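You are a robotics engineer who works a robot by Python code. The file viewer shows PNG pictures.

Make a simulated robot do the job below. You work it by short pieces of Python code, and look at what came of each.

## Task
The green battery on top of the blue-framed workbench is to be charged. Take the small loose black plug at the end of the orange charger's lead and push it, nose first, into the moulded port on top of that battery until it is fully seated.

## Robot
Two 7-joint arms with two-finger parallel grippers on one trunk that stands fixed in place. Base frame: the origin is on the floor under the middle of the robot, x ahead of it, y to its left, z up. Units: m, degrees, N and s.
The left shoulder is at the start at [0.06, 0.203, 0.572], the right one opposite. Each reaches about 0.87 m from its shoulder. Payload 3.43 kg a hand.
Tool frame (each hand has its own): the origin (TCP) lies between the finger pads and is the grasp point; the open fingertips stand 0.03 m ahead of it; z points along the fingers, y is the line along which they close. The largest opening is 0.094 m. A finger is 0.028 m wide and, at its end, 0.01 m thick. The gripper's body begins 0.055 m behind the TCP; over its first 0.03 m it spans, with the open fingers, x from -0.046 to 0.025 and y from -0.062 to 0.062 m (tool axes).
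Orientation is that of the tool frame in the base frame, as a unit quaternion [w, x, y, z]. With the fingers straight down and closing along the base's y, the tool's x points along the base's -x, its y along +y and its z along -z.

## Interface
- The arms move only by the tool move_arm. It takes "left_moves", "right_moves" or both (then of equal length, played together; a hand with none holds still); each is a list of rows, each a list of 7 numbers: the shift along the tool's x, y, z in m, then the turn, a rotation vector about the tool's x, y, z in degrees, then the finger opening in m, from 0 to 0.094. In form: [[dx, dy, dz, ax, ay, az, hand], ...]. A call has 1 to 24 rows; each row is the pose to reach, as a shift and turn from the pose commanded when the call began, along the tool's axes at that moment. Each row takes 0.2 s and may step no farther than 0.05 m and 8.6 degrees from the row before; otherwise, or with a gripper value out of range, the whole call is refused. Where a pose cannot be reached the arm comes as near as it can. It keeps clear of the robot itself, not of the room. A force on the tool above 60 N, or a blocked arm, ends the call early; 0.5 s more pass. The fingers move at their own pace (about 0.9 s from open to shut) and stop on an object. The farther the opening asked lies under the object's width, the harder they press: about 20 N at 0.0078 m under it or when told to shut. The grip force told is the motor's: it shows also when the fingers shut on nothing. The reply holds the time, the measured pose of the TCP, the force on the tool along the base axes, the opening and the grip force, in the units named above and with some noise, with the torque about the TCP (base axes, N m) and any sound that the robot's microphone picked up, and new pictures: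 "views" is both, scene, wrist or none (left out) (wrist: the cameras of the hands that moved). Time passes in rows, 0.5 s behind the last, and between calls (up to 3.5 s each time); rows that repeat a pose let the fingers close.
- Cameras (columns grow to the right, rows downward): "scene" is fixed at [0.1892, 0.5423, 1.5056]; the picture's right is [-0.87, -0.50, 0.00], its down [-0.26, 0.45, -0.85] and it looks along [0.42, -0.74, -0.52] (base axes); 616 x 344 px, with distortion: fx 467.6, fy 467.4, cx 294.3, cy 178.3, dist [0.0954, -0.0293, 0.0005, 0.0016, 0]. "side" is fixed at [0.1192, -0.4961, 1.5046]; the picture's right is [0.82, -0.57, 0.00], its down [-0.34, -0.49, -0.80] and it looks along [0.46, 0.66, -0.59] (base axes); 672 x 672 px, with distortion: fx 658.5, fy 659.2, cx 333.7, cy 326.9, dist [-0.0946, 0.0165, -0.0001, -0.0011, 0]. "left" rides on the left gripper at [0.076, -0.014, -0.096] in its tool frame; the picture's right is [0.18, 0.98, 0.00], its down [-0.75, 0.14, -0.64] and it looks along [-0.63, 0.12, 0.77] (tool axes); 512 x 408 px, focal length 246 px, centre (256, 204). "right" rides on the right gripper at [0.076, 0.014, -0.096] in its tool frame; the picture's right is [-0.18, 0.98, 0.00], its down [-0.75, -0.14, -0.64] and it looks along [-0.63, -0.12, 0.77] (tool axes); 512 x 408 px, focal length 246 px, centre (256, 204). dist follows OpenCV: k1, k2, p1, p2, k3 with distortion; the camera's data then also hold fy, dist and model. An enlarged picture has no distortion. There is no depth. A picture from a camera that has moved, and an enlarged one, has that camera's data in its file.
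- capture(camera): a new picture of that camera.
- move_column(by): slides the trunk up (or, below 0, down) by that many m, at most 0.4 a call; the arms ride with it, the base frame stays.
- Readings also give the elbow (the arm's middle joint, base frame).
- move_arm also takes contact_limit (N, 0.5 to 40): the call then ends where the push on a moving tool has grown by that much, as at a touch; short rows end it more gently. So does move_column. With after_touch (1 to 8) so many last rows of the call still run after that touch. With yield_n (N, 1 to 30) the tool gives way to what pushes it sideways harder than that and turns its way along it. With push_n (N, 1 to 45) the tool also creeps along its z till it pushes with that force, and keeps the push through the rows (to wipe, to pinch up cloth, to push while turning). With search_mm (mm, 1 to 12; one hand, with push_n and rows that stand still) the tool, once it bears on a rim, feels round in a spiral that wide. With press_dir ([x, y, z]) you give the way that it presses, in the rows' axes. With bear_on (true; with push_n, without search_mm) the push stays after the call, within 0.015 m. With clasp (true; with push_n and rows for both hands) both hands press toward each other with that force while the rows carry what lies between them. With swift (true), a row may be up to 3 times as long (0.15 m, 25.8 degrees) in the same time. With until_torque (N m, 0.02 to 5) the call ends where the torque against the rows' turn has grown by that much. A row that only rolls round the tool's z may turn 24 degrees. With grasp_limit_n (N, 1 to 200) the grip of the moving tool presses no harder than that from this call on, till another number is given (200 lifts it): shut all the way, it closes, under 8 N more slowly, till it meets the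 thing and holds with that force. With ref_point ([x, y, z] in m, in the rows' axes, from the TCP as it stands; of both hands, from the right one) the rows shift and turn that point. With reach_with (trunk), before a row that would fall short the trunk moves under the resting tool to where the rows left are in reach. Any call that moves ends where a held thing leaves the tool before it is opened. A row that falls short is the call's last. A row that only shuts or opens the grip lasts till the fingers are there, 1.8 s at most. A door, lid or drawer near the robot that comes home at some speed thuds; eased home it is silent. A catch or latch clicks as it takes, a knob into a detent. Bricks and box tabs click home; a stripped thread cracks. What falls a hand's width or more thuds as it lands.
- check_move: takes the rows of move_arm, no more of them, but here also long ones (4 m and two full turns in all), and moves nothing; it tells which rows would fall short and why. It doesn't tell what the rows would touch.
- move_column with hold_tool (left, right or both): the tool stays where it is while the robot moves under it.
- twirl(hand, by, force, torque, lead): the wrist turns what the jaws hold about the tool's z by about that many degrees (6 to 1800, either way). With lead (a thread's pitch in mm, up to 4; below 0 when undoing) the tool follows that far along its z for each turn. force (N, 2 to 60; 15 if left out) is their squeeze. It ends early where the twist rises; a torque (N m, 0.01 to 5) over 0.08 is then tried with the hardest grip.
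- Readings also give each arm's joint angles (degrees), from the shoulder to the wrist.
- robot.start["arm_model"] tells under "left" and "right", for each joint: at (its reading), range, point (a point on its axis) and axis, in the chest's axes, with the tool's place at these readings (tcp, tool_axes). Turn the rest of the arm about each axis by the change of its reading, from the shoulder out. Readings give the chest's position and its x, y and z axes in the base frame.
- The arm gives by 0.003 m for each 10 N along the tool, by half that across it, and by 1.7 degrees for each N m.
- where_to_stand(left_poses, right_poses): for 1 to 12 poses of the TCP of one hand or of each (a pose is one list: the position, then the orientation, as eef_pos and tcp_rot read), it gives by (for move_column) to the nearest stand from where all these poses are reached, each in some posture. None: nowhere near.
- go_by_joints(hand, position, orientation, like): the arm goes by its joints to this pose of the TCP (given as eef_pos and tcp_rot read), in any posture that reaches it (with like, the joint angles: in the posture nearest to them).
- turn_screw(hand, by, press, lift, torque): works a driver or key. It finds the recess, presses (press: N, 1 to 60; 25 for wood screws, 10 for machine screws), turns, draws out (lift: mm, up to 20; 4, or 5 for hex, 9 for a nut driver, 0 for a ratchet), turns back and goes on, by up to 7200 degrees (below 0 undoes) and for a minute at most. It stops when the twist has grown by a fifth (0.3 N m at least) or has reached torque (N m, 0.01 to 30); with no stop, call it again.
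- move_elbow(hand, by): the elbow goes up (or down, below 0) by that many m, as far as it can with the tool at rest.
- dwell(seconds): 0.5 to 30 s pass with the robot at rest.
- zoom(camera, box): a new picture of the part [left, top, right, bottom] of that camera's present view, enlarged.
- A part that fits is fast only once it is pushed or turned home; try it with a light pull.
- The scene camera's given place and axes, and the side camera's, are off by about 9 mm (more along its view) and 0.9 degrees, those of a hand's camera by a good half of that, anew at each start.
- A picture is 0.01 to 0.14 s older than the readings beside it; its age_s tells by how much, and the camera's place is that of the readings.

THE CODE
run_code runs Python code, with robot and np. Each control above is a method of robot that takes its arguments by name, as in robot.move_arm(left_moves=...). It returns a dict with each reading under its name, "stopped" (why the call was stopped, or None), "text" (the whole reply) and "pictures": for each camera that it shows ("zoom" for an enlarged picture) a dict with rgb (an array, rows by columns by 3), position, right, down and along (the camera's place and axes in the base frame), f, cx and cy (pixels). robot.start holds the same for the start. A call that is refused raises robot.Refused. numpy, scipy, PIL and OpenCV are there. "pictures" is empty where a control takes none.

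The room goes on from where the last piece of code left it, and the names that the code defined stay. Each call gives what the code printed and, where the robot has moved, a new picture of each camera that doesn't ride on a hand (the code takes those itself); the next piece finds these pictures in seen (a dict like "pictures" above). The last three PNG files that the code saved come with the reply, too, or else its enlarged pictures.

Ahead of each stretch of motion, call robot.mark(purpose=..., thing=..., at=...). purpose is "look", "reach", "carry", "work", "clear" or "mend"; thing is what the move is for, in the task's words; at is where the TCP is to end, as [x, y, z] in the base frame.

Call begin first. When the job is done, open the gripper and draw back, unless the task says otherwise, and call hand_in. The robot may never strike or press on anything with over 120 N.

Request:
begin()

```text
The code runs in /workdir/runs/start0.
time: 0.0
left_eef_pos: [0.4237, 0.2022, 0.8569]
left_tcp_rot: [0.0, 0.0, 1.0, 0.0]
left_wrist_force: [0.3, -0.3, 0.1]
left_moment: [0.01, 0.03, -0.02]
left_gripper_width: 0.0942
left_gripper_force: 0.0
left_joint angles: [-29.0, 12.6, -5.7, 59.1, -19.0, 115.2, 16.3]
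left_elbow: [0.1581, 0.2677, 0.8978]
right_eef_pos: [0.4232, -0.2027, 0.8566]
right_tcp_rot: [0.0, 0.001, 1.0, -0.001]
right_wrist_force: [0.4, -0.4, 0.5]
right_moment: [0.01, -0.02, 0.03]
right_gripper_width: 0.0941
right_gripper_force: 0.2
right_joint angles: [-45.2, 13.8, -28.5, 58.9, -13.9, 114.2, 11.8]
right_elbow: [0.1516, -0.2495, 0.9039]
trunk travel left (down, up): [-0.127, 0.123]
chest position: [0.0003, -0.0003, 0.5716]
chest axes: [[1.0, 0.0, -0.002], [0.0, 1.0, 0.0], [0.002, 0.0, 1.0]]
at 0 s; pictures: scene, side
```

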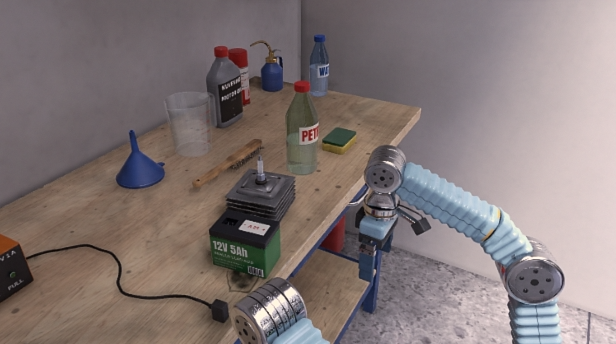

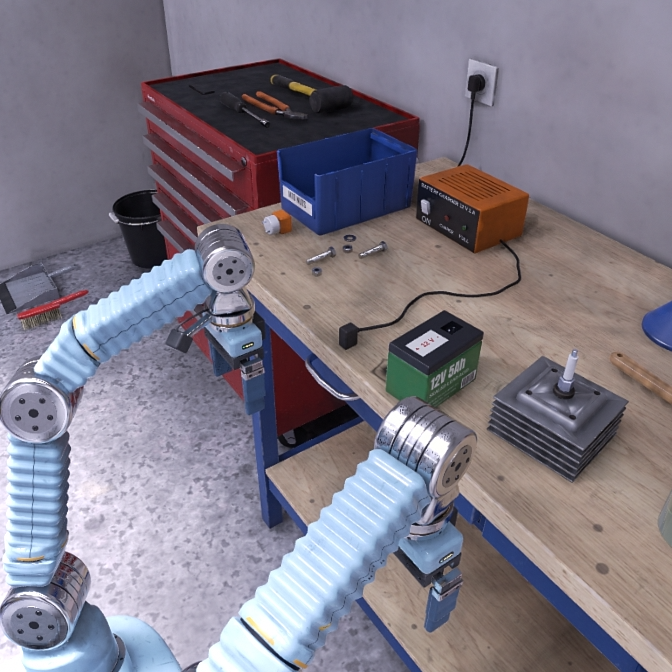

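```python
from PIL import Image
import json
print(robot.start.keys())
print(robot.start["arm_model"])
def save(p,name):
    Image.fromarray(np.asarray(p['rgb']).astype(np.uint8)).save(name)
z1=robot.zoom(camera="side",box=[310,290,410,390])
print(z1['text'])
z2=robot.zoom(camera="side",box=[380,295,495,410])
z3=robot.zoom(camera="scene",box=[185,280,255,335])
for z in (z1,z2,z3):
    p=z['pictures']['zoom']; print({k:(v if k!='rgb' else v.shape) for k,v in p.items()})
save(z1['pictures']['zoom'],'a.png');save(z2['pictures']['zoom'],'b.png');save(z3['pictures']['zoom'],'c.png')
```

```text
dict_keys(['stopped', 'text', 'time', 'left_eef_pos', 'left_tcp_rot', 'left_wrist_force', 'left_moment', 'left_gripper_width', 'left_gripper_force', 'left_joint angles', 'left_elbow', 'right_eef_pos', 'right_tcp_rot', 'right_wrist_force', 'right_moment', 'right_gripper_width', 'right_gripper_force', 'right_joint angles', 'right_elbow', 'trunk travel left (down, up)', 'chest position', 'chest axes', 'pictures', 'arm_model'])
{'left': {'at': [-29.02, 12.63, -5.68, 59.13, -19.0, 115.18, 16.26], 'range': [[-129.0, 129.0], [-84.0, 118.0], [-147.0, 147.0], [2.0, 147.0], [-164.0, 164.0], [-115.0, 115.0], [-172.0, 172.0]], 'point': [[0.0592, 0.1473, -0.1509], [0.0589, 0.2028, 0.0012], [0.0784, 0.227, 0.0994], [0.1566, 0.2675, 0.3258], [0.2336, 0.2574, 0.4005], [0.4205, 0.2028, 0.4927], [0.4207, 0.2028, 0.4227]], 'axis': [[-0.0019, 0.3429, 0.9394], [0.4857, 0.8215, -0.2989], [-0.1893, -0.235, -0.9534], [0.3988, 0.8689, -0.2933], [-0.8673, 0.2535, -0.4284], [0.28, 0.96, 0.001], [-0.0034, 0.0, 1.0]], 'slides': [False, False, False, False, False, False, False], 'tcp': [0.4212, 0.2028, 0.2877], 'tool_axes': [[-1.0, 0.0, -0.0034], [0.0, 1.0, 0.0001], [0.0034, 0.0, -1.0]]}, 'right': {'at': [-45.18, 13.83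, -28.55, 58.87, -13.87, 114.19, 11.85], 'range': [[-129.0, 129.0], [-84.0, 118.0], [-147.0, 147.0], [2.0, 147.0], [-164.0, 164.0], [-115.0, 115.0], [-172.0, 172.0]], 'point': [[0.0592, -0.1473, -0.1509], [0.0589, -0.2028, 0.0012], [0.076, -0.2207, 0.1011], [0.1504, -0.2506, 0.3305], [0.2282, -0.2431, 0.4047], [0.4202, -0.2027, 0.4937], [0.4204, -0.2028, 0.4237]], 'axis': [[0.0019, 0.3429, -0.9394], [-0.7099, 0.6621, 0.2403], [0.1666, -0.1737, 0.9706], [-0.2965, 0.93, 0.2173], [0.8912, 0.1875, 0.4132], [-0.2055, 0.9787, -0.001], [0.0039, -0.0002, -1.0]], 'slides': [False, False, False, False, False, False, False], 'tcp': [0.421, -0.2028, 0.2887], 'tool_axes': [[-1.0, -0.0002, -0.0039], [-0.0002, 1.0, -0.0002], [0.0039, -0.0002, -1.0]]}}
6.70 times; it has an f, cx and cy of its own
{'position': array([ 0.1192, -0.4961,  1.5046]), 'right': array([ 0.8244, -0.566 ,  0.    ]), 'down': array([-0.3361, -0.4896, -0.8046]), 'along': array([ 0.4554,  0.6633, -0.5938]), 'f': 4414.5, 'cx': 159.1, 'cy': 247.8, 'age_s': 0.137, 'rgb': (672, 672, 3)}
{'position': array([ 0.1192, -0.4961,  1.5046]), 'right': array([ 0.8244, -0.566 ,  0.    ]), 'down': array([-0.3361, -0.4896, -0.8046]), 'along': array([ 0.4554,  0.6633, -0.5938]), 'f': 3805.7, 'cx': -268.0, 'cy': 186.8, 'age_s': 0.137, 'rgb': (672, 672, 3)}
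{'position': array([0.1892, 0.5423, 1.5056]), 'right': array([-0.8687, -0.4953,  0.    ]), 'down': array([-0.2571,  0.4509, -0.8548]), 'along': array([ 0.4234, -0.7425, -0.519 ]), 'f': 2991.3, 'cx': 779.1, 'cy': -645.4, 'age_s': 0.133, 'rgb': (346, 616, 3)}
at 0 s; pictures: a.png, b.png, c.png
```

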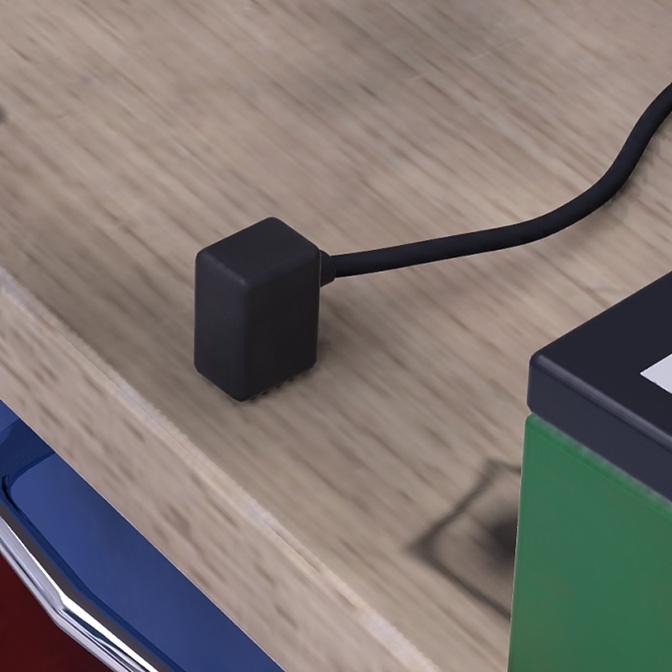

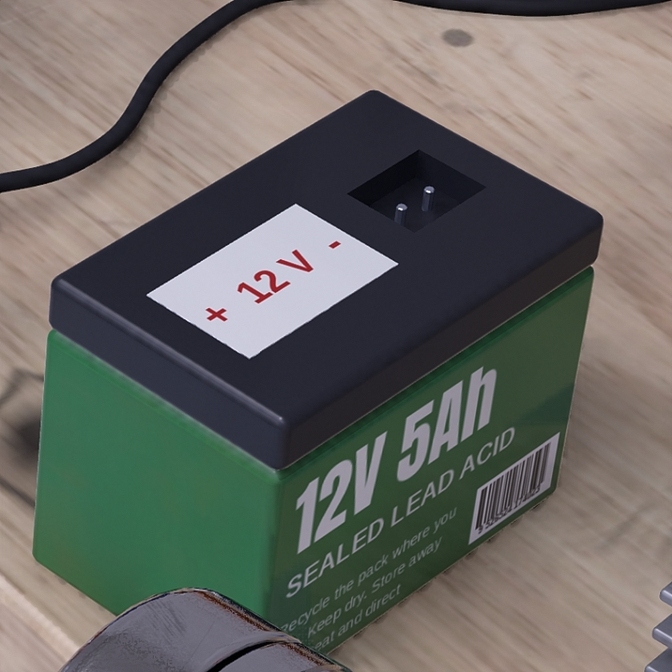

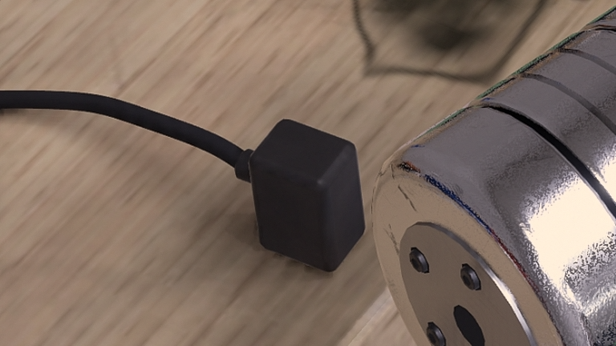

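```python
z4=robot.zoom(camera="scene",box=[198,200,298,256])
save(z4['pictures']['zoom'],'a.png')
cl=robot.capture(camera="left"); cr=robot.capture(camera="right")
save(cl['pictures']['left'],'b.png');save(cr['pictures']['right'],'c.png')
for p in (z4['pictures']['zoom'],cl['pictures']['left'],cr['pictures']['right']):
    print({k:(v if k!='rgb' else v.shape) for k,v in p.items()})
```

```text
{'position': array([0.1892, 0.5423, 1.5056]), 'right': array([-0.8687, -0.4953,  0.    ]), 'down': array([-0.2571,  0.4509, -0.8548]), 'along': array([ 0.4234, -0.7425, -0.519 ]), 'f': 2890.7, 'cx': 593.1, 'cy': -133.3, 'age_s': 0.133, 'rgb': (346, 616, 3)}
{'position': array([0.3472, 0.1895, 0.9536]), 'right': array([-1.831e-01,  9.831e-01, -7.000e-04]), 'down': array([0.7543, 0.1409, 0.6413]), 'along': array([ 0.6306,  0.1169, -0.7672]), 'f': 246.3, 'cx': 256.0, 'cy': 204.0, 'age_s': 0.109, 'rgb': (408, 512, 3)}
{'position': array([ 0.3487, -0.1883,  0.9551]), 'right': array([ 1.837e-01,  9.829e-01, -3.000e-04]), 'down': array([ 0.7544, -0.1408,  0.6411]), 'along': array([ 0.6302, -0.118 , -0.7674]), 'f': 246.3, 'cx': 256.0, 'cy': 204.0, 'age_s': 0.128, 'rgb': (408, 512, 3)}
at 0 s; pictures: a.png, b.png, c.png
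```

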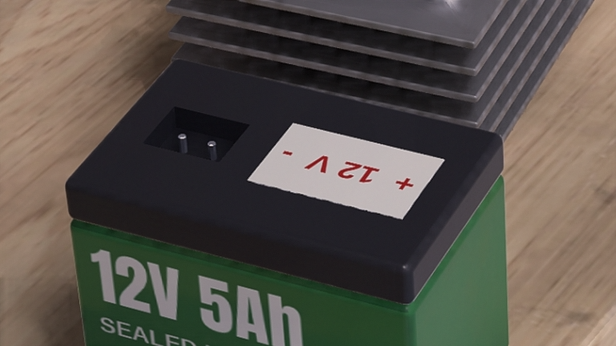

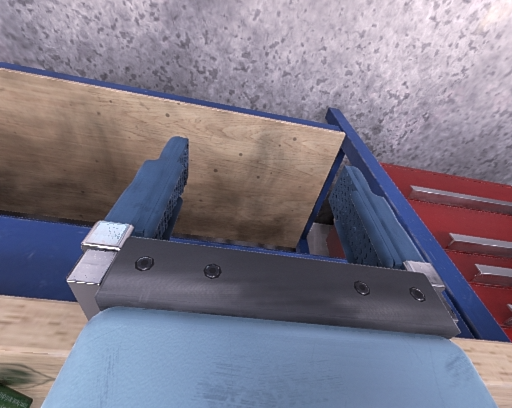

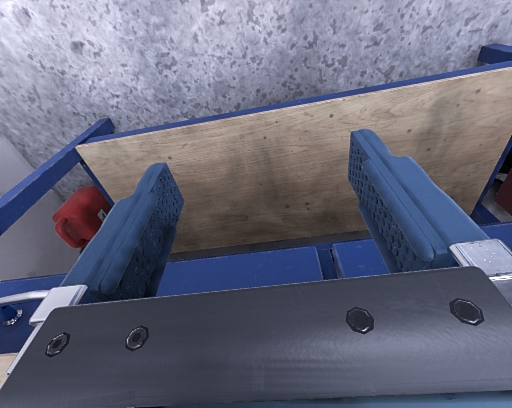

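```python
np.set_printoptions(precision=4,suppress=True)
def ray(p,uv):
    d=p['right']*(uv[0]-p['cx'])/p['f']+p['down']*(uv[1]-p['cy'])/p['f']+p['along']
    return np.array(p['position']),d/np.linalg.norm(d)
def tri(*obs):
    A=np.zeros((3,3));b=np.zeros(3);R=[ray(p,uv) for p,uv in obs]
    for o,d in R:
        M=np.eye(3)-np.outer(d,d);A+=M;b+=M@o
    x=np.linalg.solve(A,b)
    return x,[round(float(np.linalg.norm(np.cross(x-o,d))),4) for o,d in R]
def onz(p,uv,z):
    o,d=ray(p,uv);return o+d*(z-o[2])/d[2]
def proj(p,x):
    v=np.array(x)-p['position'];return np.array([p['cx']+p['f']*(v@p['right'])/(v@p['along']),p['cy']+p['f']*(v@p['down'])/(v@p['along'])])
P1,P2,P3,P4=[z['pictures']['zoom'] for z in (z1,z2,z3,z4)]
print('label')
for a,b in [((297,204),(248,180)),((398,264),(292,123)),((250,358),(444,159)),((147,296),(404,219))]:
    print(tri((P2,a),(P4,b)))
print('port')
for a,b in [((417,150),(144,143)),((486,187),(175,107)),((417,233),(250,124)),((348,195),(221,163))]:
    print(tri((P2,a),(P4,b)))
print('pins')
for a,b in [((429,189),(182,136)),((401,207),(212,143))]:
    print(tri((P2,a),(P4,b)))
print('plug top')
for a,b in [((272,215),(249,157)),((321,248),(285,118)),((246,284),(356,143)),((195,251),(322,185))]:
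    print(tri((P1,a),(P3,b)))
print('plug bottom')
for a,b in [((243,403),(365,229)),((195,367),(332,273))]:
    print(tri((P1,a),(P3,b)))
print('lead',tri((P1,(333,266)),(P3,(238,163))))
def bright(p,name,g=0.5):
    a=(np.asarray(p['rgb'])/255.)**g*255
    Image.fromarray(a.astype(np.uint8)).save(name)
bright(P1,'a.png');bright(P3,'c.png')
z5=robot.zoom(camera="side",box=[430,307,472,349]);bright(z5['pictures']['zoom'],'b.png')
```

```text
label
(array([0.6154, 0.0026, 0.9869]), [0.0022, 0.0022])
(array([ 0.6198, -0.0267,  0.9869]), [0.0018, 0.0018])
(array([ 0.5702, -0.0339,  0.9874]), [0.002, 0.002])
(array([ 0.5655, -0.0044,  0.9871]), [0.0023, 0.0023])
port
(array([0.6529, 0.0031, 0.9867]), [0.0019, 0.0019])
(array([ 0.6561, -0.0165,  0.9865]), [0.002, 0.002])
(array([ 0.631 , -0.0205,  0.9866]), [0.002, 0.002])
(array([ 0.6278, -0.0009,  0.9863]), [0.0023, 0.0023])
pins
(array([ 0.647 , -0.0077,  0.9845]), [0.0019, 0.0019])
(array([ 0.637 , -0.0092,  0.9845]), [0.0019, 0.0019])
plug top
(array([0.5798, 0.1343, 0.9353]), [0.0026, 0.0026])
(array([0.581 , 0.1184, 0.935 ]), [0.0031, 0.0031])
(array([0.5596, 0.1166, 0.9354]), [0.0032, 0.0032])
(array([0.5579, 0.1327, 0.9355]), [0.0028, 0.0028])
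plug bottom
(array([0.5595, 0.1164, 0.9034]), [0.0029, 0.0029])
(array([0.558 , 0.1327, 0.9036]), [0.0029, 0.0029])
lead (array([0.5911, 0.1269, 0.9209]), [0.0029, 0.0029])
at 0 s; pictures: a.png, c.png, b.png
```

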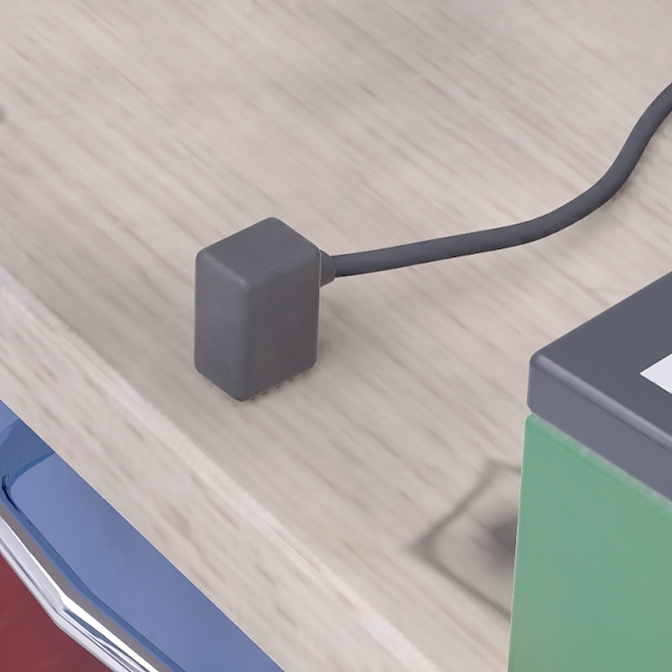

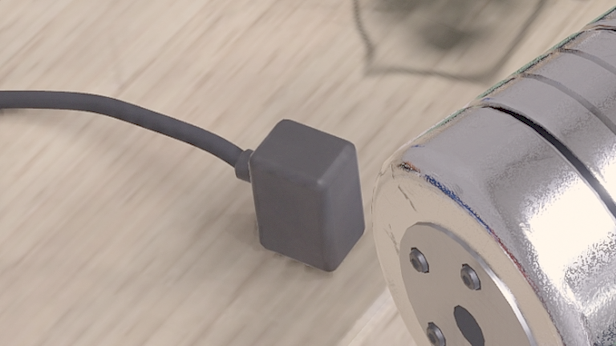

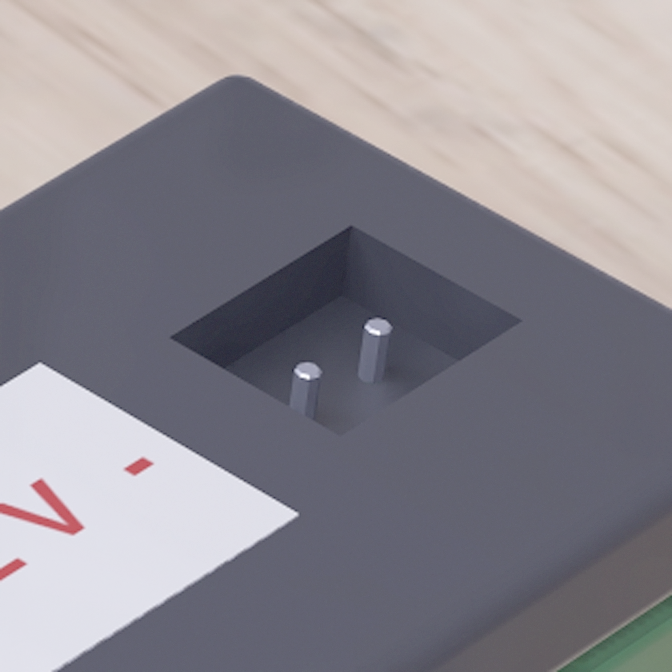

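```python
from scipy.spatial.transform import Rotation as Rot
def Rtool(pitch,yaw):
    th=np.radians(pitch)
    z=np.array([np.cos(th),0,-np.sin(th)]);y=np.array([0,1.,0]);x=np.cross(y,z)
    return Rot.from_euler('z',yaw,degrees=True).as_matrix()@np.c_[x,y,z]
def q_of(R):
    q=Rot.from_matrix(R).as_quat();return [float(q[3]),float(q[0]),float(q[1]),float(q[2])]
def R_of(q): return Rot.from_quat([q[1],q[2],q[3],q[0]]).as_matrix()
for hand in ('left','right'):
  for pitch in (90,60,50,45,40,35,30,20):
    R1=Rtool(pitch,5);R2=Rtool(pitch,8.5)
    a=np.array([0.5696,0.1255,0.932])-0.018*R1[:,2]
    b=np.array([0.642,-0.0087,1.035])-0.018*R2[:,2]
    c=b-[0,0,0.03]
    poses=[list(map(float,a))+q_of(R1),list(map(float,b))+q_of(R2),list(map(float,c))+q_of(R2)]
    r=robot.where_to_stand(**{hand+'_poses':poses})
    print(hand,pitch,r['text'])
g1=robot.zoom(camera="side",box=[160,290,290,420]);save(g1['pictures']['zoom'],'a.png')
g2=robot.zoom(camera="side",box=[370,520,490,640]);save(g2['pictures']['zoom'],'b.png')
g3=robot.zoom(camera="scene",box=[310,195,470,285]);save(g3['pictures']['zoom'],'c.png')
```

```text
left 90 by: None
left 60 by: None
left 50 by: None
left 45 by: None
left 40 by: None
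left 35 by: None
left 30 by: None
left 20 by: 0.1
right 90 by: None
right 60 by: None
right 50 by: None
right 45 by: None
right 40 by: None
right 35 by: None
right 30 by: None
right 20 by: None
at 0 s; pictures: scene, side, a.png, b.png, c.png
```

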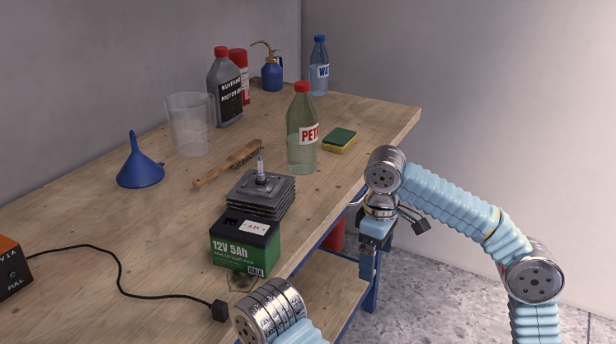

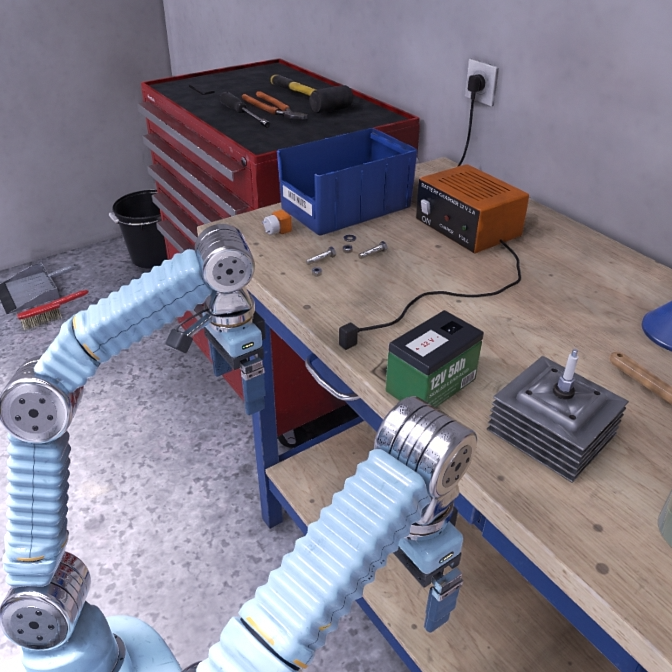

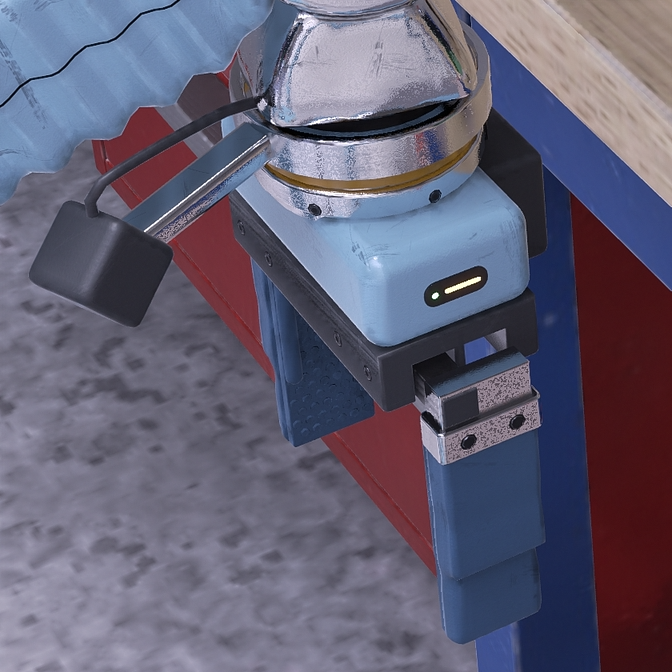

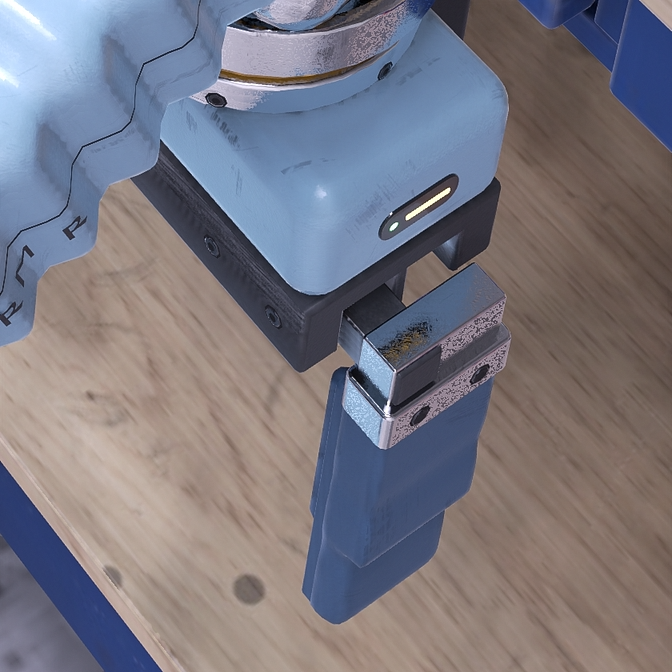

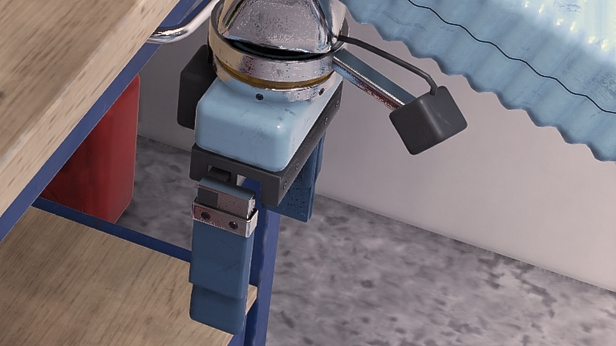

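```python
from scipy.optimize import least_squares
AM=robot.start['arm_model']
def fk(hand,q,chest=np.array([0.0003,-0.0003,0.5716])):
    m=AM[hand];R=np.eye(3);t=np.zeros(3);pts=[]
    for i in range(7):
        p=np.array(m['point'][i]);a=np.array(m['axis'][i]);a=a/np.linalg.norm(a)
        pts.append(R@p+t+chest)
        Ri=Rot.from_rotvec(a*np.radians(q[i]-m['at'][i])).as_matrix()
        t=R@(p-Ri@p)+t;R=R@Ri
    return R@np.array(m['tcp'])+t+chest,R@np.array(m['tool_axes']).T,np.array(pts)
print(fk('left',AM['left']['at'])[:2])
def ik(hand,p,R,q0,dz,w=0.002):
    m=AM[hand];lo,hi=np.array(m['range']).T
    ch=np.array([0.0003,-0.0003,0.5716+dz]);q0=np.clip(q0,lo+.01,hi-.01)
    def f(q):
        pp,RR,_=fk(hand,q,ch)
        return np.r_[(pp-p)*100,Rot.from_matrix(RR@R.T).as_rotvec()*20,(q-q0)*w]
    s=least_squares(f,q0,bounds=(lo,hi));pp,RR,pts=fk(hand,s.x,ch)
    return s.x,np.linalg.norm(pp-p),np.degrees(Rot.from_matrix(RR@R.T).magnitude()),pts
for hand in ('left','right'):
  for pitch in (40,35,30,25,20,15,10,0):
    R1=Rtool(pitch,5);R2=Rtool(pitch,8.5)
    a=np.array([0.5696,0.1255,0.932])-0.015*R1[:,2]
    b=np.array([0.642,-0.0087,1.03])-0.015*R2[:,2]
    qa,ea,ra,pa=ik(hand,a,R1,np.array(AM[hand]['at']),0.12)
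    qb,eb,rb,pb=ik(hand,b,R2,qa,0.12)
    print(hand,pitch,qa.round(0),round(ea,4),round(ra,1),qb.round(0),round(eb,4),round(rb,1))
SS=robot.zoom(camera="side",box=[180,140,672,632])['pictures']['zoom'];save(SS,'a.png')
SC=robot.zoom(camera="scene",box=[0,140,365,344])['pictures']['zoom'];save(SC,'b.png')
CH=robot.zoom(camera="side",box=[410,150,540,280])['pictures']['zoom'];save(CH,'c.png')
```

```text
(array([0.4215, 0.2025, 0.8593]), array([[-1.    ,  0.    ,  0.0034],
       [ 0.    ,  1.    ,  0.    ],
       [-0.0034,  0.0001, -1.    ]]))
left 40 [-35.   9.  -3.  90. -51.  55.  48.] 0.0 0.0 [-43.  51.   1.  13. -50.  86.  31.] 0.0062 1.8
left 35 [-35.   7.  -3.  95. -58.  50.  55.] 0.0 0.0 [-43.  45.   1.  26. -54.  79.  38.] 0.0001 0.0
left 30 [-35.   5.  -2.  99. -67.  47.  63.] 0.0 0.0 [-43.  38.   2.  42. -60.  71.  47.] 0.0 0.0
left 25 [-34.   4.  -1. 104. -76.  44.  71.] 0.0 0.0 [-42.  34.   4.  52. -67.  66.  54.] 0.0 0.0
left 20 [-33.   3.  -1. 108. -87.  42.  81.] 0.0 0.0 [-41.  32.   6.  59. -75.  62.  62.] 0.0 0.0
left 15 [-32.   2.   0. 112. -98.  42.  92.] 0.0 0.0 [-40.  30.   7.  66. -83.  59.  69.] 0.0 0.0
left 10 [ -31.    2.    1.  115. -110.   43.  102.] 0.0 0.0 [-39.  28.   7.  71. -92.  57.  77.] 0.0 0.0
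left 0 [ -28.    3.    3.  121. -130.   49.  121.] 0.0 0.0 [ -38.   27.    8.   80. -109.   57.   92.] 0.0 0.0
right 40 [-66.  38. -29.  63. -30.  57.  44.] 0.0 0.0 [-44.  40. -20.  30. -19.  73.  14.] 0.0 0.0
right 35 [-69.  36. -30.  70. -37.  51.  50.] 0.0 0.0 [-48.  33. -22.  45. -23.  61.  19.] 0.0 0.0
right 30 [-72.  34. -32.  75. -44.  45.  58.] 0.0 0.0 [-50.  29. -22.  55. -29.  51.  24.] 0.0 0.0
right 25 [-74.  33. -33.  80. -54.  41.  67.] 0.0 0.0 [-52.  26. -22.  63. -36.  43.  30.] 0.0 0.0
right 20 [-72.  31. -28.  85. -69.  41.  79.] 0.0 0.0 [-50.  23. -18.  70. -48.  37.  40.] 0.0 0.0
right 15 [-66.  29. -18.  89. -85.  44.  92.] 0.0 0.0 [-45.  20. -11.  76. -64.  33.  53.] 0.0 0.0
right 10 [-60.  29. -10.  92. -98.  48. 101.] 0.0 0.0 [-43.  19.  -8.  81. -79.  30.  67.] 0.0 0.0
right 0 [ -52.   29.   -0.   98. -118.   56.  115.] 0.0 0.0 [ -41.   18.   -6.   89. -113.   30.   99.] 0.0 0.0
at 0 s; pictures: a.png, b.png, c.png
```

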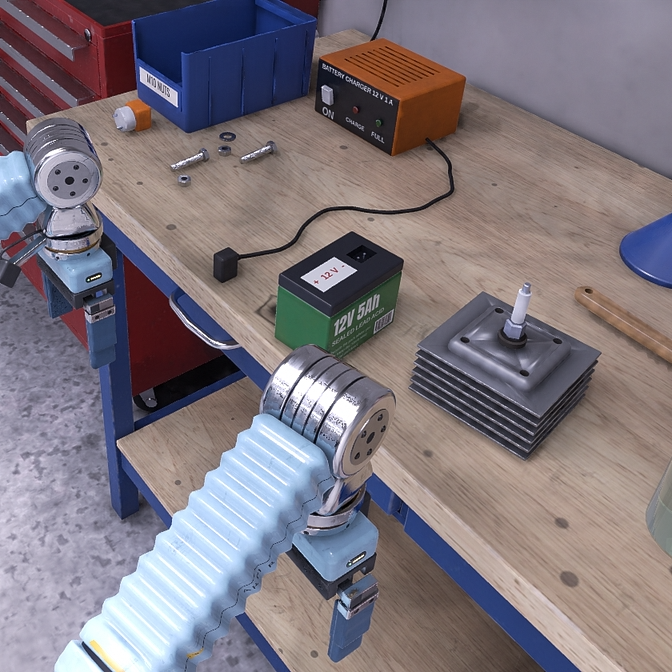

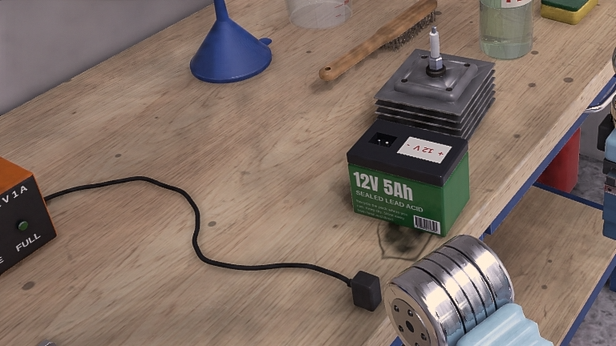

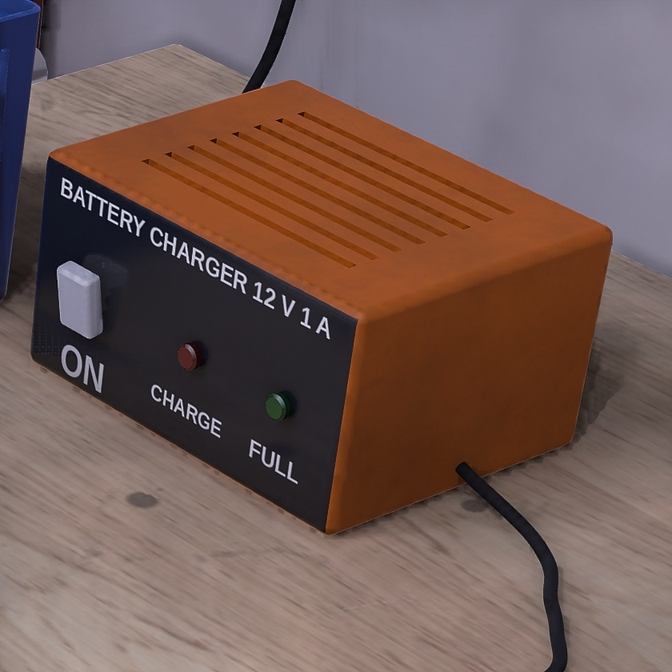

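```python
import cv2
print('lead exit',tri((SS,(428,140)),(SC,(45,198))))
print('lead bend',tri((SS,(452,192)),(SC,(140,178))))
print('knot',tri((P2,(457,38)),(SC,(251,194))))
pts=[(428,140),(445,156),(452,180),(450,194),(430,203),(400,213),(370,212),(340,208),(315,215),(300,232)]
L=[onz(SS,p,0.905) for p in pts]+[onz(SS,(285,247),0.912),np.array([0.585,0.127,0.921])]
L=np.array(L);print(L,np.linalg.norm(np.diff(L,axis=0),axis=1).sum())
print('bench edge',onz(P1,(0,270),0.902),onz(P1,(440,660),0.902))
print('battery top',[tri((P2,a),(P4,b))[0] for a,b in [((372,89),(65,183)),((603,216),(178,59)),((284,424),(503,137)),((52,282),(409,268))]])
def overlay(p,hand,rd,name,extra=()):
    img=np.ascontiguousarray(np.asarray(p['rgb']).astype(np.uint8)).copy()
    R=R_of(rd[hand+'_tcp_rot']);t=np.array(rd[hand+'_eef_pos']);w=rd[hand+'_gripper_width']
    for s in (-1,1):
        c=[t+R@np.array([x,s*(w/2+y),0.03]) for x,y in [(-.014,0),(.014,0),(.014,.01),(-.014,.01)]]
        uv=np.array([proj(p,x) for x in c])
        cv2.polylines(img,[np.round(uv).astype(np.int32)],True,(255,255,0),1)
    for x in extra:
        cv2.circle(img,tuple(int(round(v)) for v in proj(p,x)),2,(255,0,0),-1)
    Image.fromarray(img).save(name)
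overlay(g1['pictures']['zoom'],'left',robot.start,'a.png')
overlay(g2['pictures']['zoom'],'right',robot.start,'b.png')
overlay(g3['pictures']['zoom'],'right',robot.start,'c.png')
```

```text
lead exit (array([0.9601, 0.194 , 0.9226]), [0.0039, 0.0039])
lead bend (array([0.918 , 0.1052, 0.9022]), [0.0014, 0.0014])
knot (array([0.7528, 0.0867, 0.9334]), [0.0012, 0.0012])
[[0.9926 0.2186 0.905 ]
 [0.9786 0.1733 0.905 ]
 [0.939  0.124  0.905 ]
 [0.9109 0.1016 0.905 ]
 [0.874  0.1012 0.905 ]
 [0.8262 0.1063 0.905 ]
 [0.7969 0.1291 0.905 ]
 [0.772  0.1572 0.905 ]
 [0.7358 0.1629 0.905 ]
 [0.6969 0.1449 0.905 ]
 [0.6562 0.1237 0.912 ]
 [0.585  0.127  0.921 ]] 0.504004183178961
bench edge [0.5466 0.1906 0.902 ] [0.5484 0.0278 0.902 ]
battery top [array([0.6625, 0.0288, 0.9852]), array([ 0.6714, -0.0386,  0.9855]), array([ 0.5622, -0.0538,  0.986 ]), array([0.5527, 0.0126, 0.986 ])]
at 0 s; pictures: a.png, b.png, c.png
```

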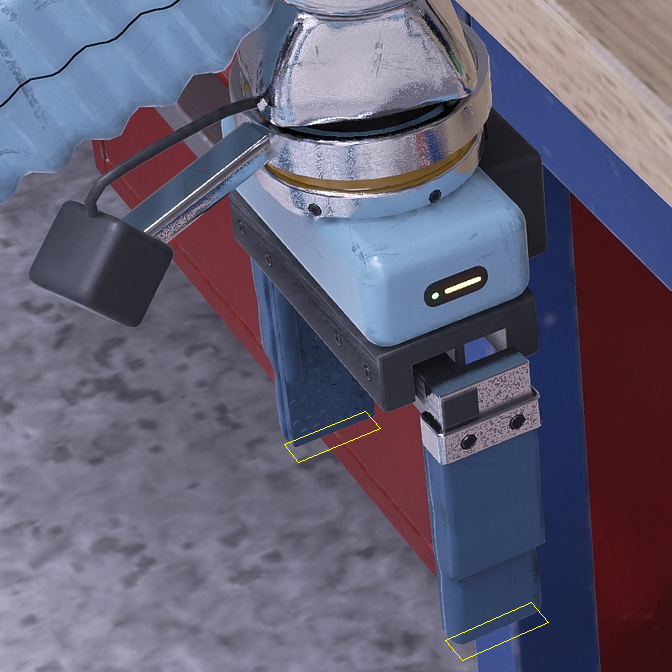

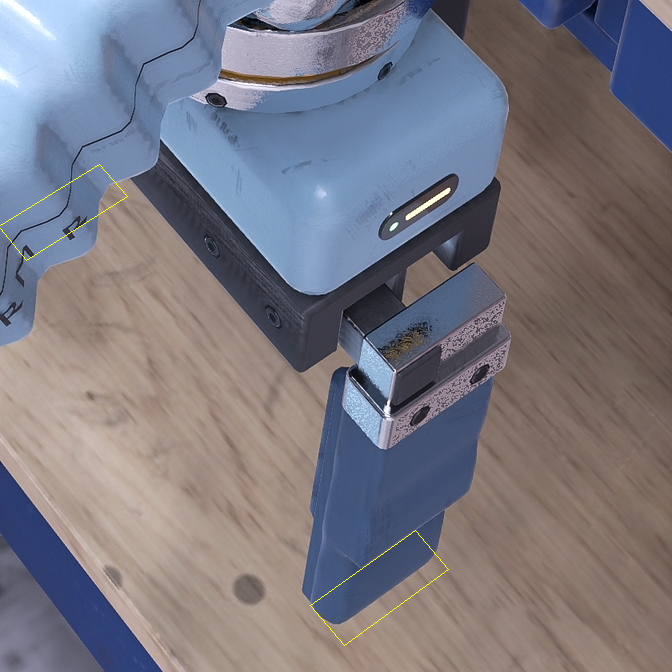

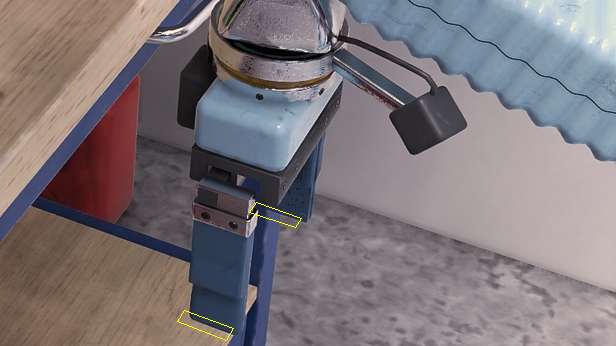

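```python
from scipy.spatial.transform import Slerp
PITCH=18
def pose(rd): return np.array(rd['left_eef_pos'],float),R_of(rd['left_tcp_rot'])
def rows_from(p0,R0,ps,Rs,ws):
    return [[*map(float,R0.T@(p-p0)),*map(float,np.degrees(Rot.from_matrix(R0.T@R).as_rotvec())),float(w)] for p,R,w in zip(ps,Rs,ws)]
def ease(n): 
    t=np.arange(1,n+1)/n;return t*t*(3-2*t)
def line(p0,R0,p1,R1,w0,w1,n):
    s=ease(n);sl=Slerp([0,1],Rot.from_matrix([R0,R1]))
    return rows_from(p0,R0,[p0+(p1-p0)*k for k in s],sl(np.clip(s,0,1)).as_matrix(),[w0+(w1-w0)*k for k in s])
Rg=Rtool(PITCH,5)
hx=np.array([np.cos(np.radians(5)),np.sin(np.radians(5)),0])
pg=np.array([0.5696,0.1255,0.9375])-0.012*hx
pre=pg-0.055*Rg[:,2]
Rp=Rtool(PITCH,8.4)
print(robot.where_to_stand(left_poses=[[*map(float,pre),*q_of(Rg)],[*map(float,pg),*q_of(Rg)],[0.63,-0.0105,1.045,*q_of(Rp)],[0.63,-0.0105,1.01,*q_of(Rp)]])['text'])
robot.mark(purpose="reach",thing="black plug",at=[float(v) for v in pg])
rd=robot.move_column(by=0.11)
print(rd['text'])
p0,R0=pose(rd)
rows=line(p0,R0,pre,Rg,0.094,0.055,15)
ck=robot.check_move(left_moves=rows);print(ck['text'])
```

```text
by: 0.1
time: 1.9
left_eef_pos: [0.4243, 0.2032, 0.9654]
left_tcp_rot: [-0.001, 0.0, 1.0, 0.0]
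left_wrist_force: [-0.8, 1.1, 0.1]
left_moment: [0.02, -0.01, -0.01]
left_gripper_width: 0.0942
left_gripper_force: 0.0
left_joint angles: [-29.0, 12.5, -5.6, 59.3, -19.0, 115.1, 16.3]
left_elbow: [0.1587, 0.2639, 1.0068]
right_eef_pos: [0.4238, -0.2034, 0.9666]
right_tcp_rot: [-0.001, 0.001, 1.0, -0.001]
right_wrist_force: [-0.7, -0.8, -0.6]
right_moment: [0.0, 0.02, 0.01]
right_gripper_width: 0.0941
right_gripper_force: 0.1
right_joint angles: [-45.3, 13.9, -28.8, 58.7, -13.8, 114.3, 11.7]
right_elbow: [0.1526, -0.247, 1.013]
trunk travel left (down, up): [-0.237, 0.013]
chest position: [0.0018, 0.0007, 0.6808]
chest axes: [[1.0, 0.0, -0.0021], [0.0, 1.0, -0.0001], [0.0021, 0.0001, 1.0]]
every row is in reach
at 2 s; pictures: scene, side
```

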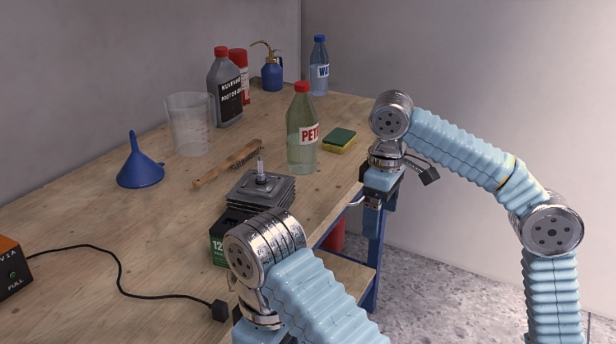

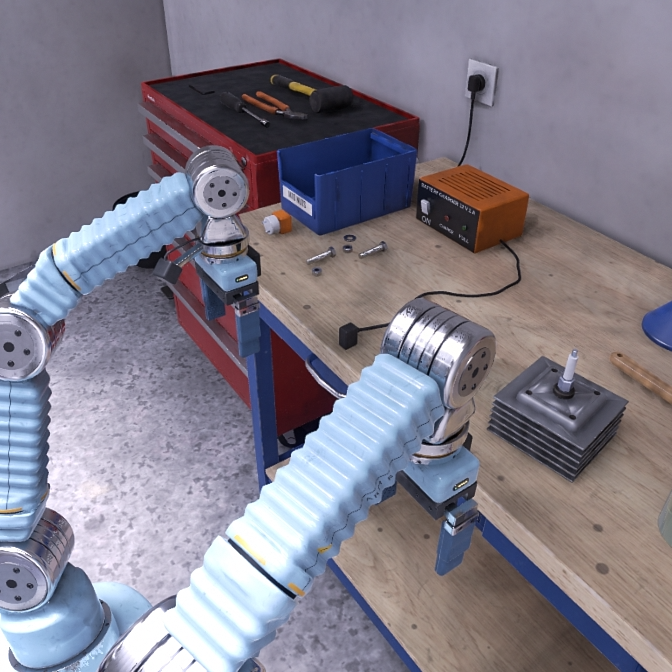

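```python
rd_up=rd
rd=robot.move_arm(left_moves=rows,views="wrist")
print(rd['text']);print(pre,pose(rd)[0]-pre,np.degrees(Rot.from_matrix(pose(rd)[1]@Rg.T).as_rotvec()))
rd_pre=rd
H1=rd['pictures']['left'];save(H1,'a.png')
S1=robot.zoom(camera="side",box=[260,275,372,387])['pictures']['zoom'];overlay(S1,'left',rd,'b.png')
C1=robot.zoom(camera="scene",box=[195,270,327,344])['pictures']['zoom'];overlay(C1,'left',rd,'c.png')
```

```text
time: 5.8
left_eef_pos: [0.5047, 0.1202, 0.9559]
left_tcp_rot: [0.588, -0.033, 0.808, 0.026]
left_wrist_force: [-0.2, 0.5, 0.6]
left_moment: [0.01, 0.02, -0.03]
left_gripper_width: 0.0558
left_gripper_force: 0.0
left_joint angles: [-35.9, -3.9, 4.0, 111.4, -84.8, 48.6, 79.3]
left_elbow: [0.0707, 0.3127, 1.0093]
right_eef_pos: [0.4236, -0.2036, 0.967]
right_tcp_rot: [-0.001, 0.001, 1.0, -0.001]
right_wrist_force: [-0.2, -0.1, -0.1]
right_moment: [-0.02, 0.0, 0.03]
right_gripper_width: 0.0941
right_gripper_force: 0.0
right_joint angles: [-45.2, 14.0, -28.8, 58.6, -13.7, 114.4, 11.7]
right_elbow: [0.1546, -0.2493, 1.0113]
left joints allow a turn about the tool's z of: [250.0, -90.0]
trunk travel left (down, up): [-0.237, 0.013]
chest position: [0.0015, 0.0007, 0.6808]
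chest axes: [[1.0, 0.0, -0.0017], [0.0, 1.0, 0.0], [0.0017, 0.0, 1.0]]
[0.5055 0.1199 0.9545] [-0.0008  0.0003  0.0014] [ 0.1913 -0.0801 -0.1889]
at 6 s; pictures: scene, side, a.png, b.png, c.png
```

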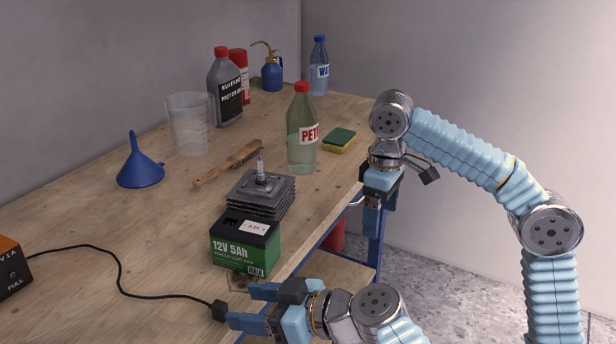

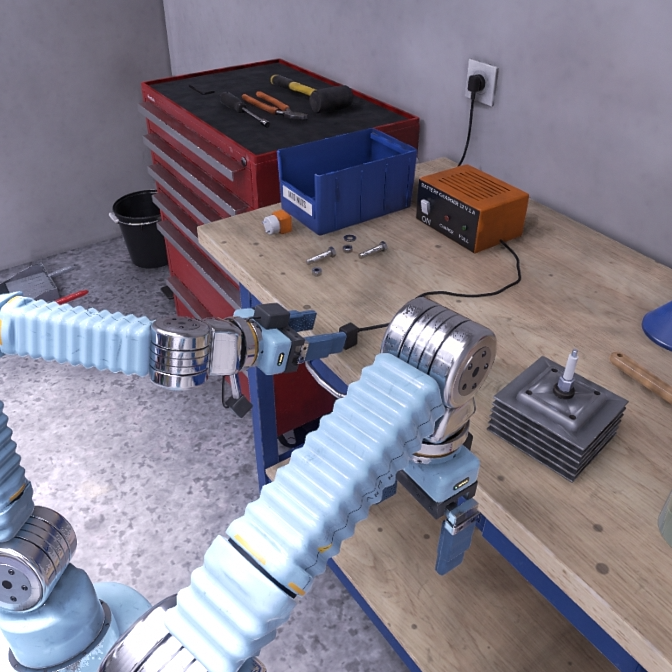

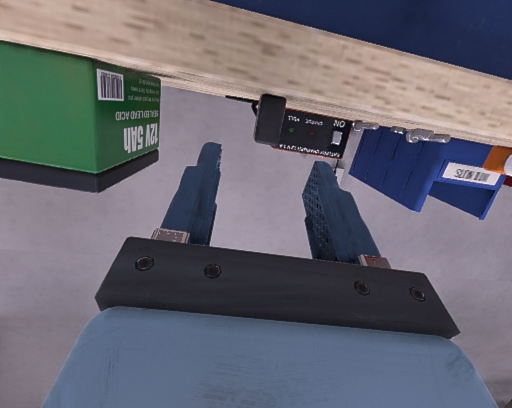

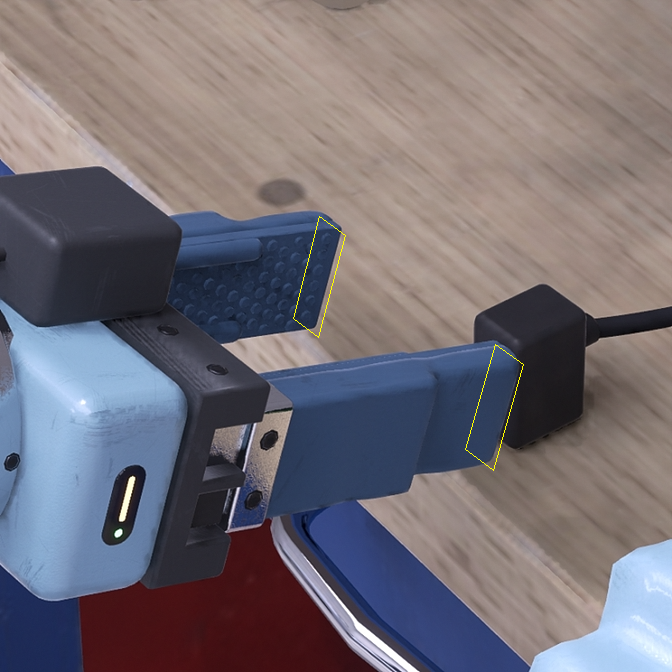

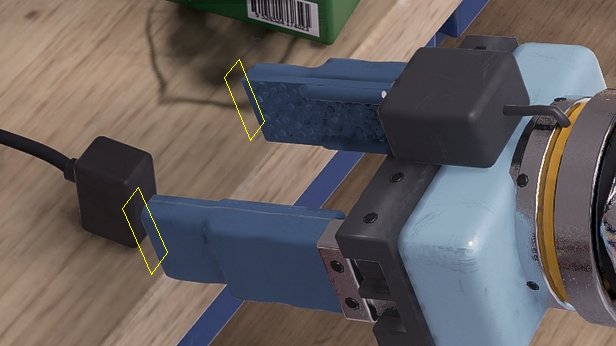

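```python
HZ1=robot.zoom(camera="left",box=[185,75,355,210])['pictures']['zoom'];bright(HZ1,'a.png',0.6)
bright(S1,'b.png',0.6)
C1b=robot.zoom(camera="scene",box=[205,277,310,336])['pictures']['zoom']
def big(p,name,k=2,g=0.6):
    a=((np.asarray(p['rgb'])/255.)**g*255).astype(np.uint8)
    a=cv2.resize(a,None,fx=k,fy=k,interpolation=cv2.INTER_CUBIC)
    q=dict(p);q['rgb']=a;q['f']=p['f']*k;q['cx']=(p['cx']+.5)*k-.5;q['cy']=(p['cy']+.5)*k-.5
    Image.fromarray(a).save(name);return q
C1c=big(C1b,'c.png')
print({k:(v if k!='rgb' else v.shape) for k,v in HZ1.items()})
```

```text
{'position': array([0.39  , 0.0962, 0.9149]), 'right': array([-0.1406,  0.9751, -0.1713]), 'down': array([-0.3885,  0.1049,  0.9155]), 'along': array([0.9106, 0.1953, 0.3641]), 'f': 741.9, 'cx': 213.8, 'cy': 389.2, 'age_s': 0.137, 'rgb': (408, 512, 3)}
at 6 s; pictures: a.png, b.png, c.png
```

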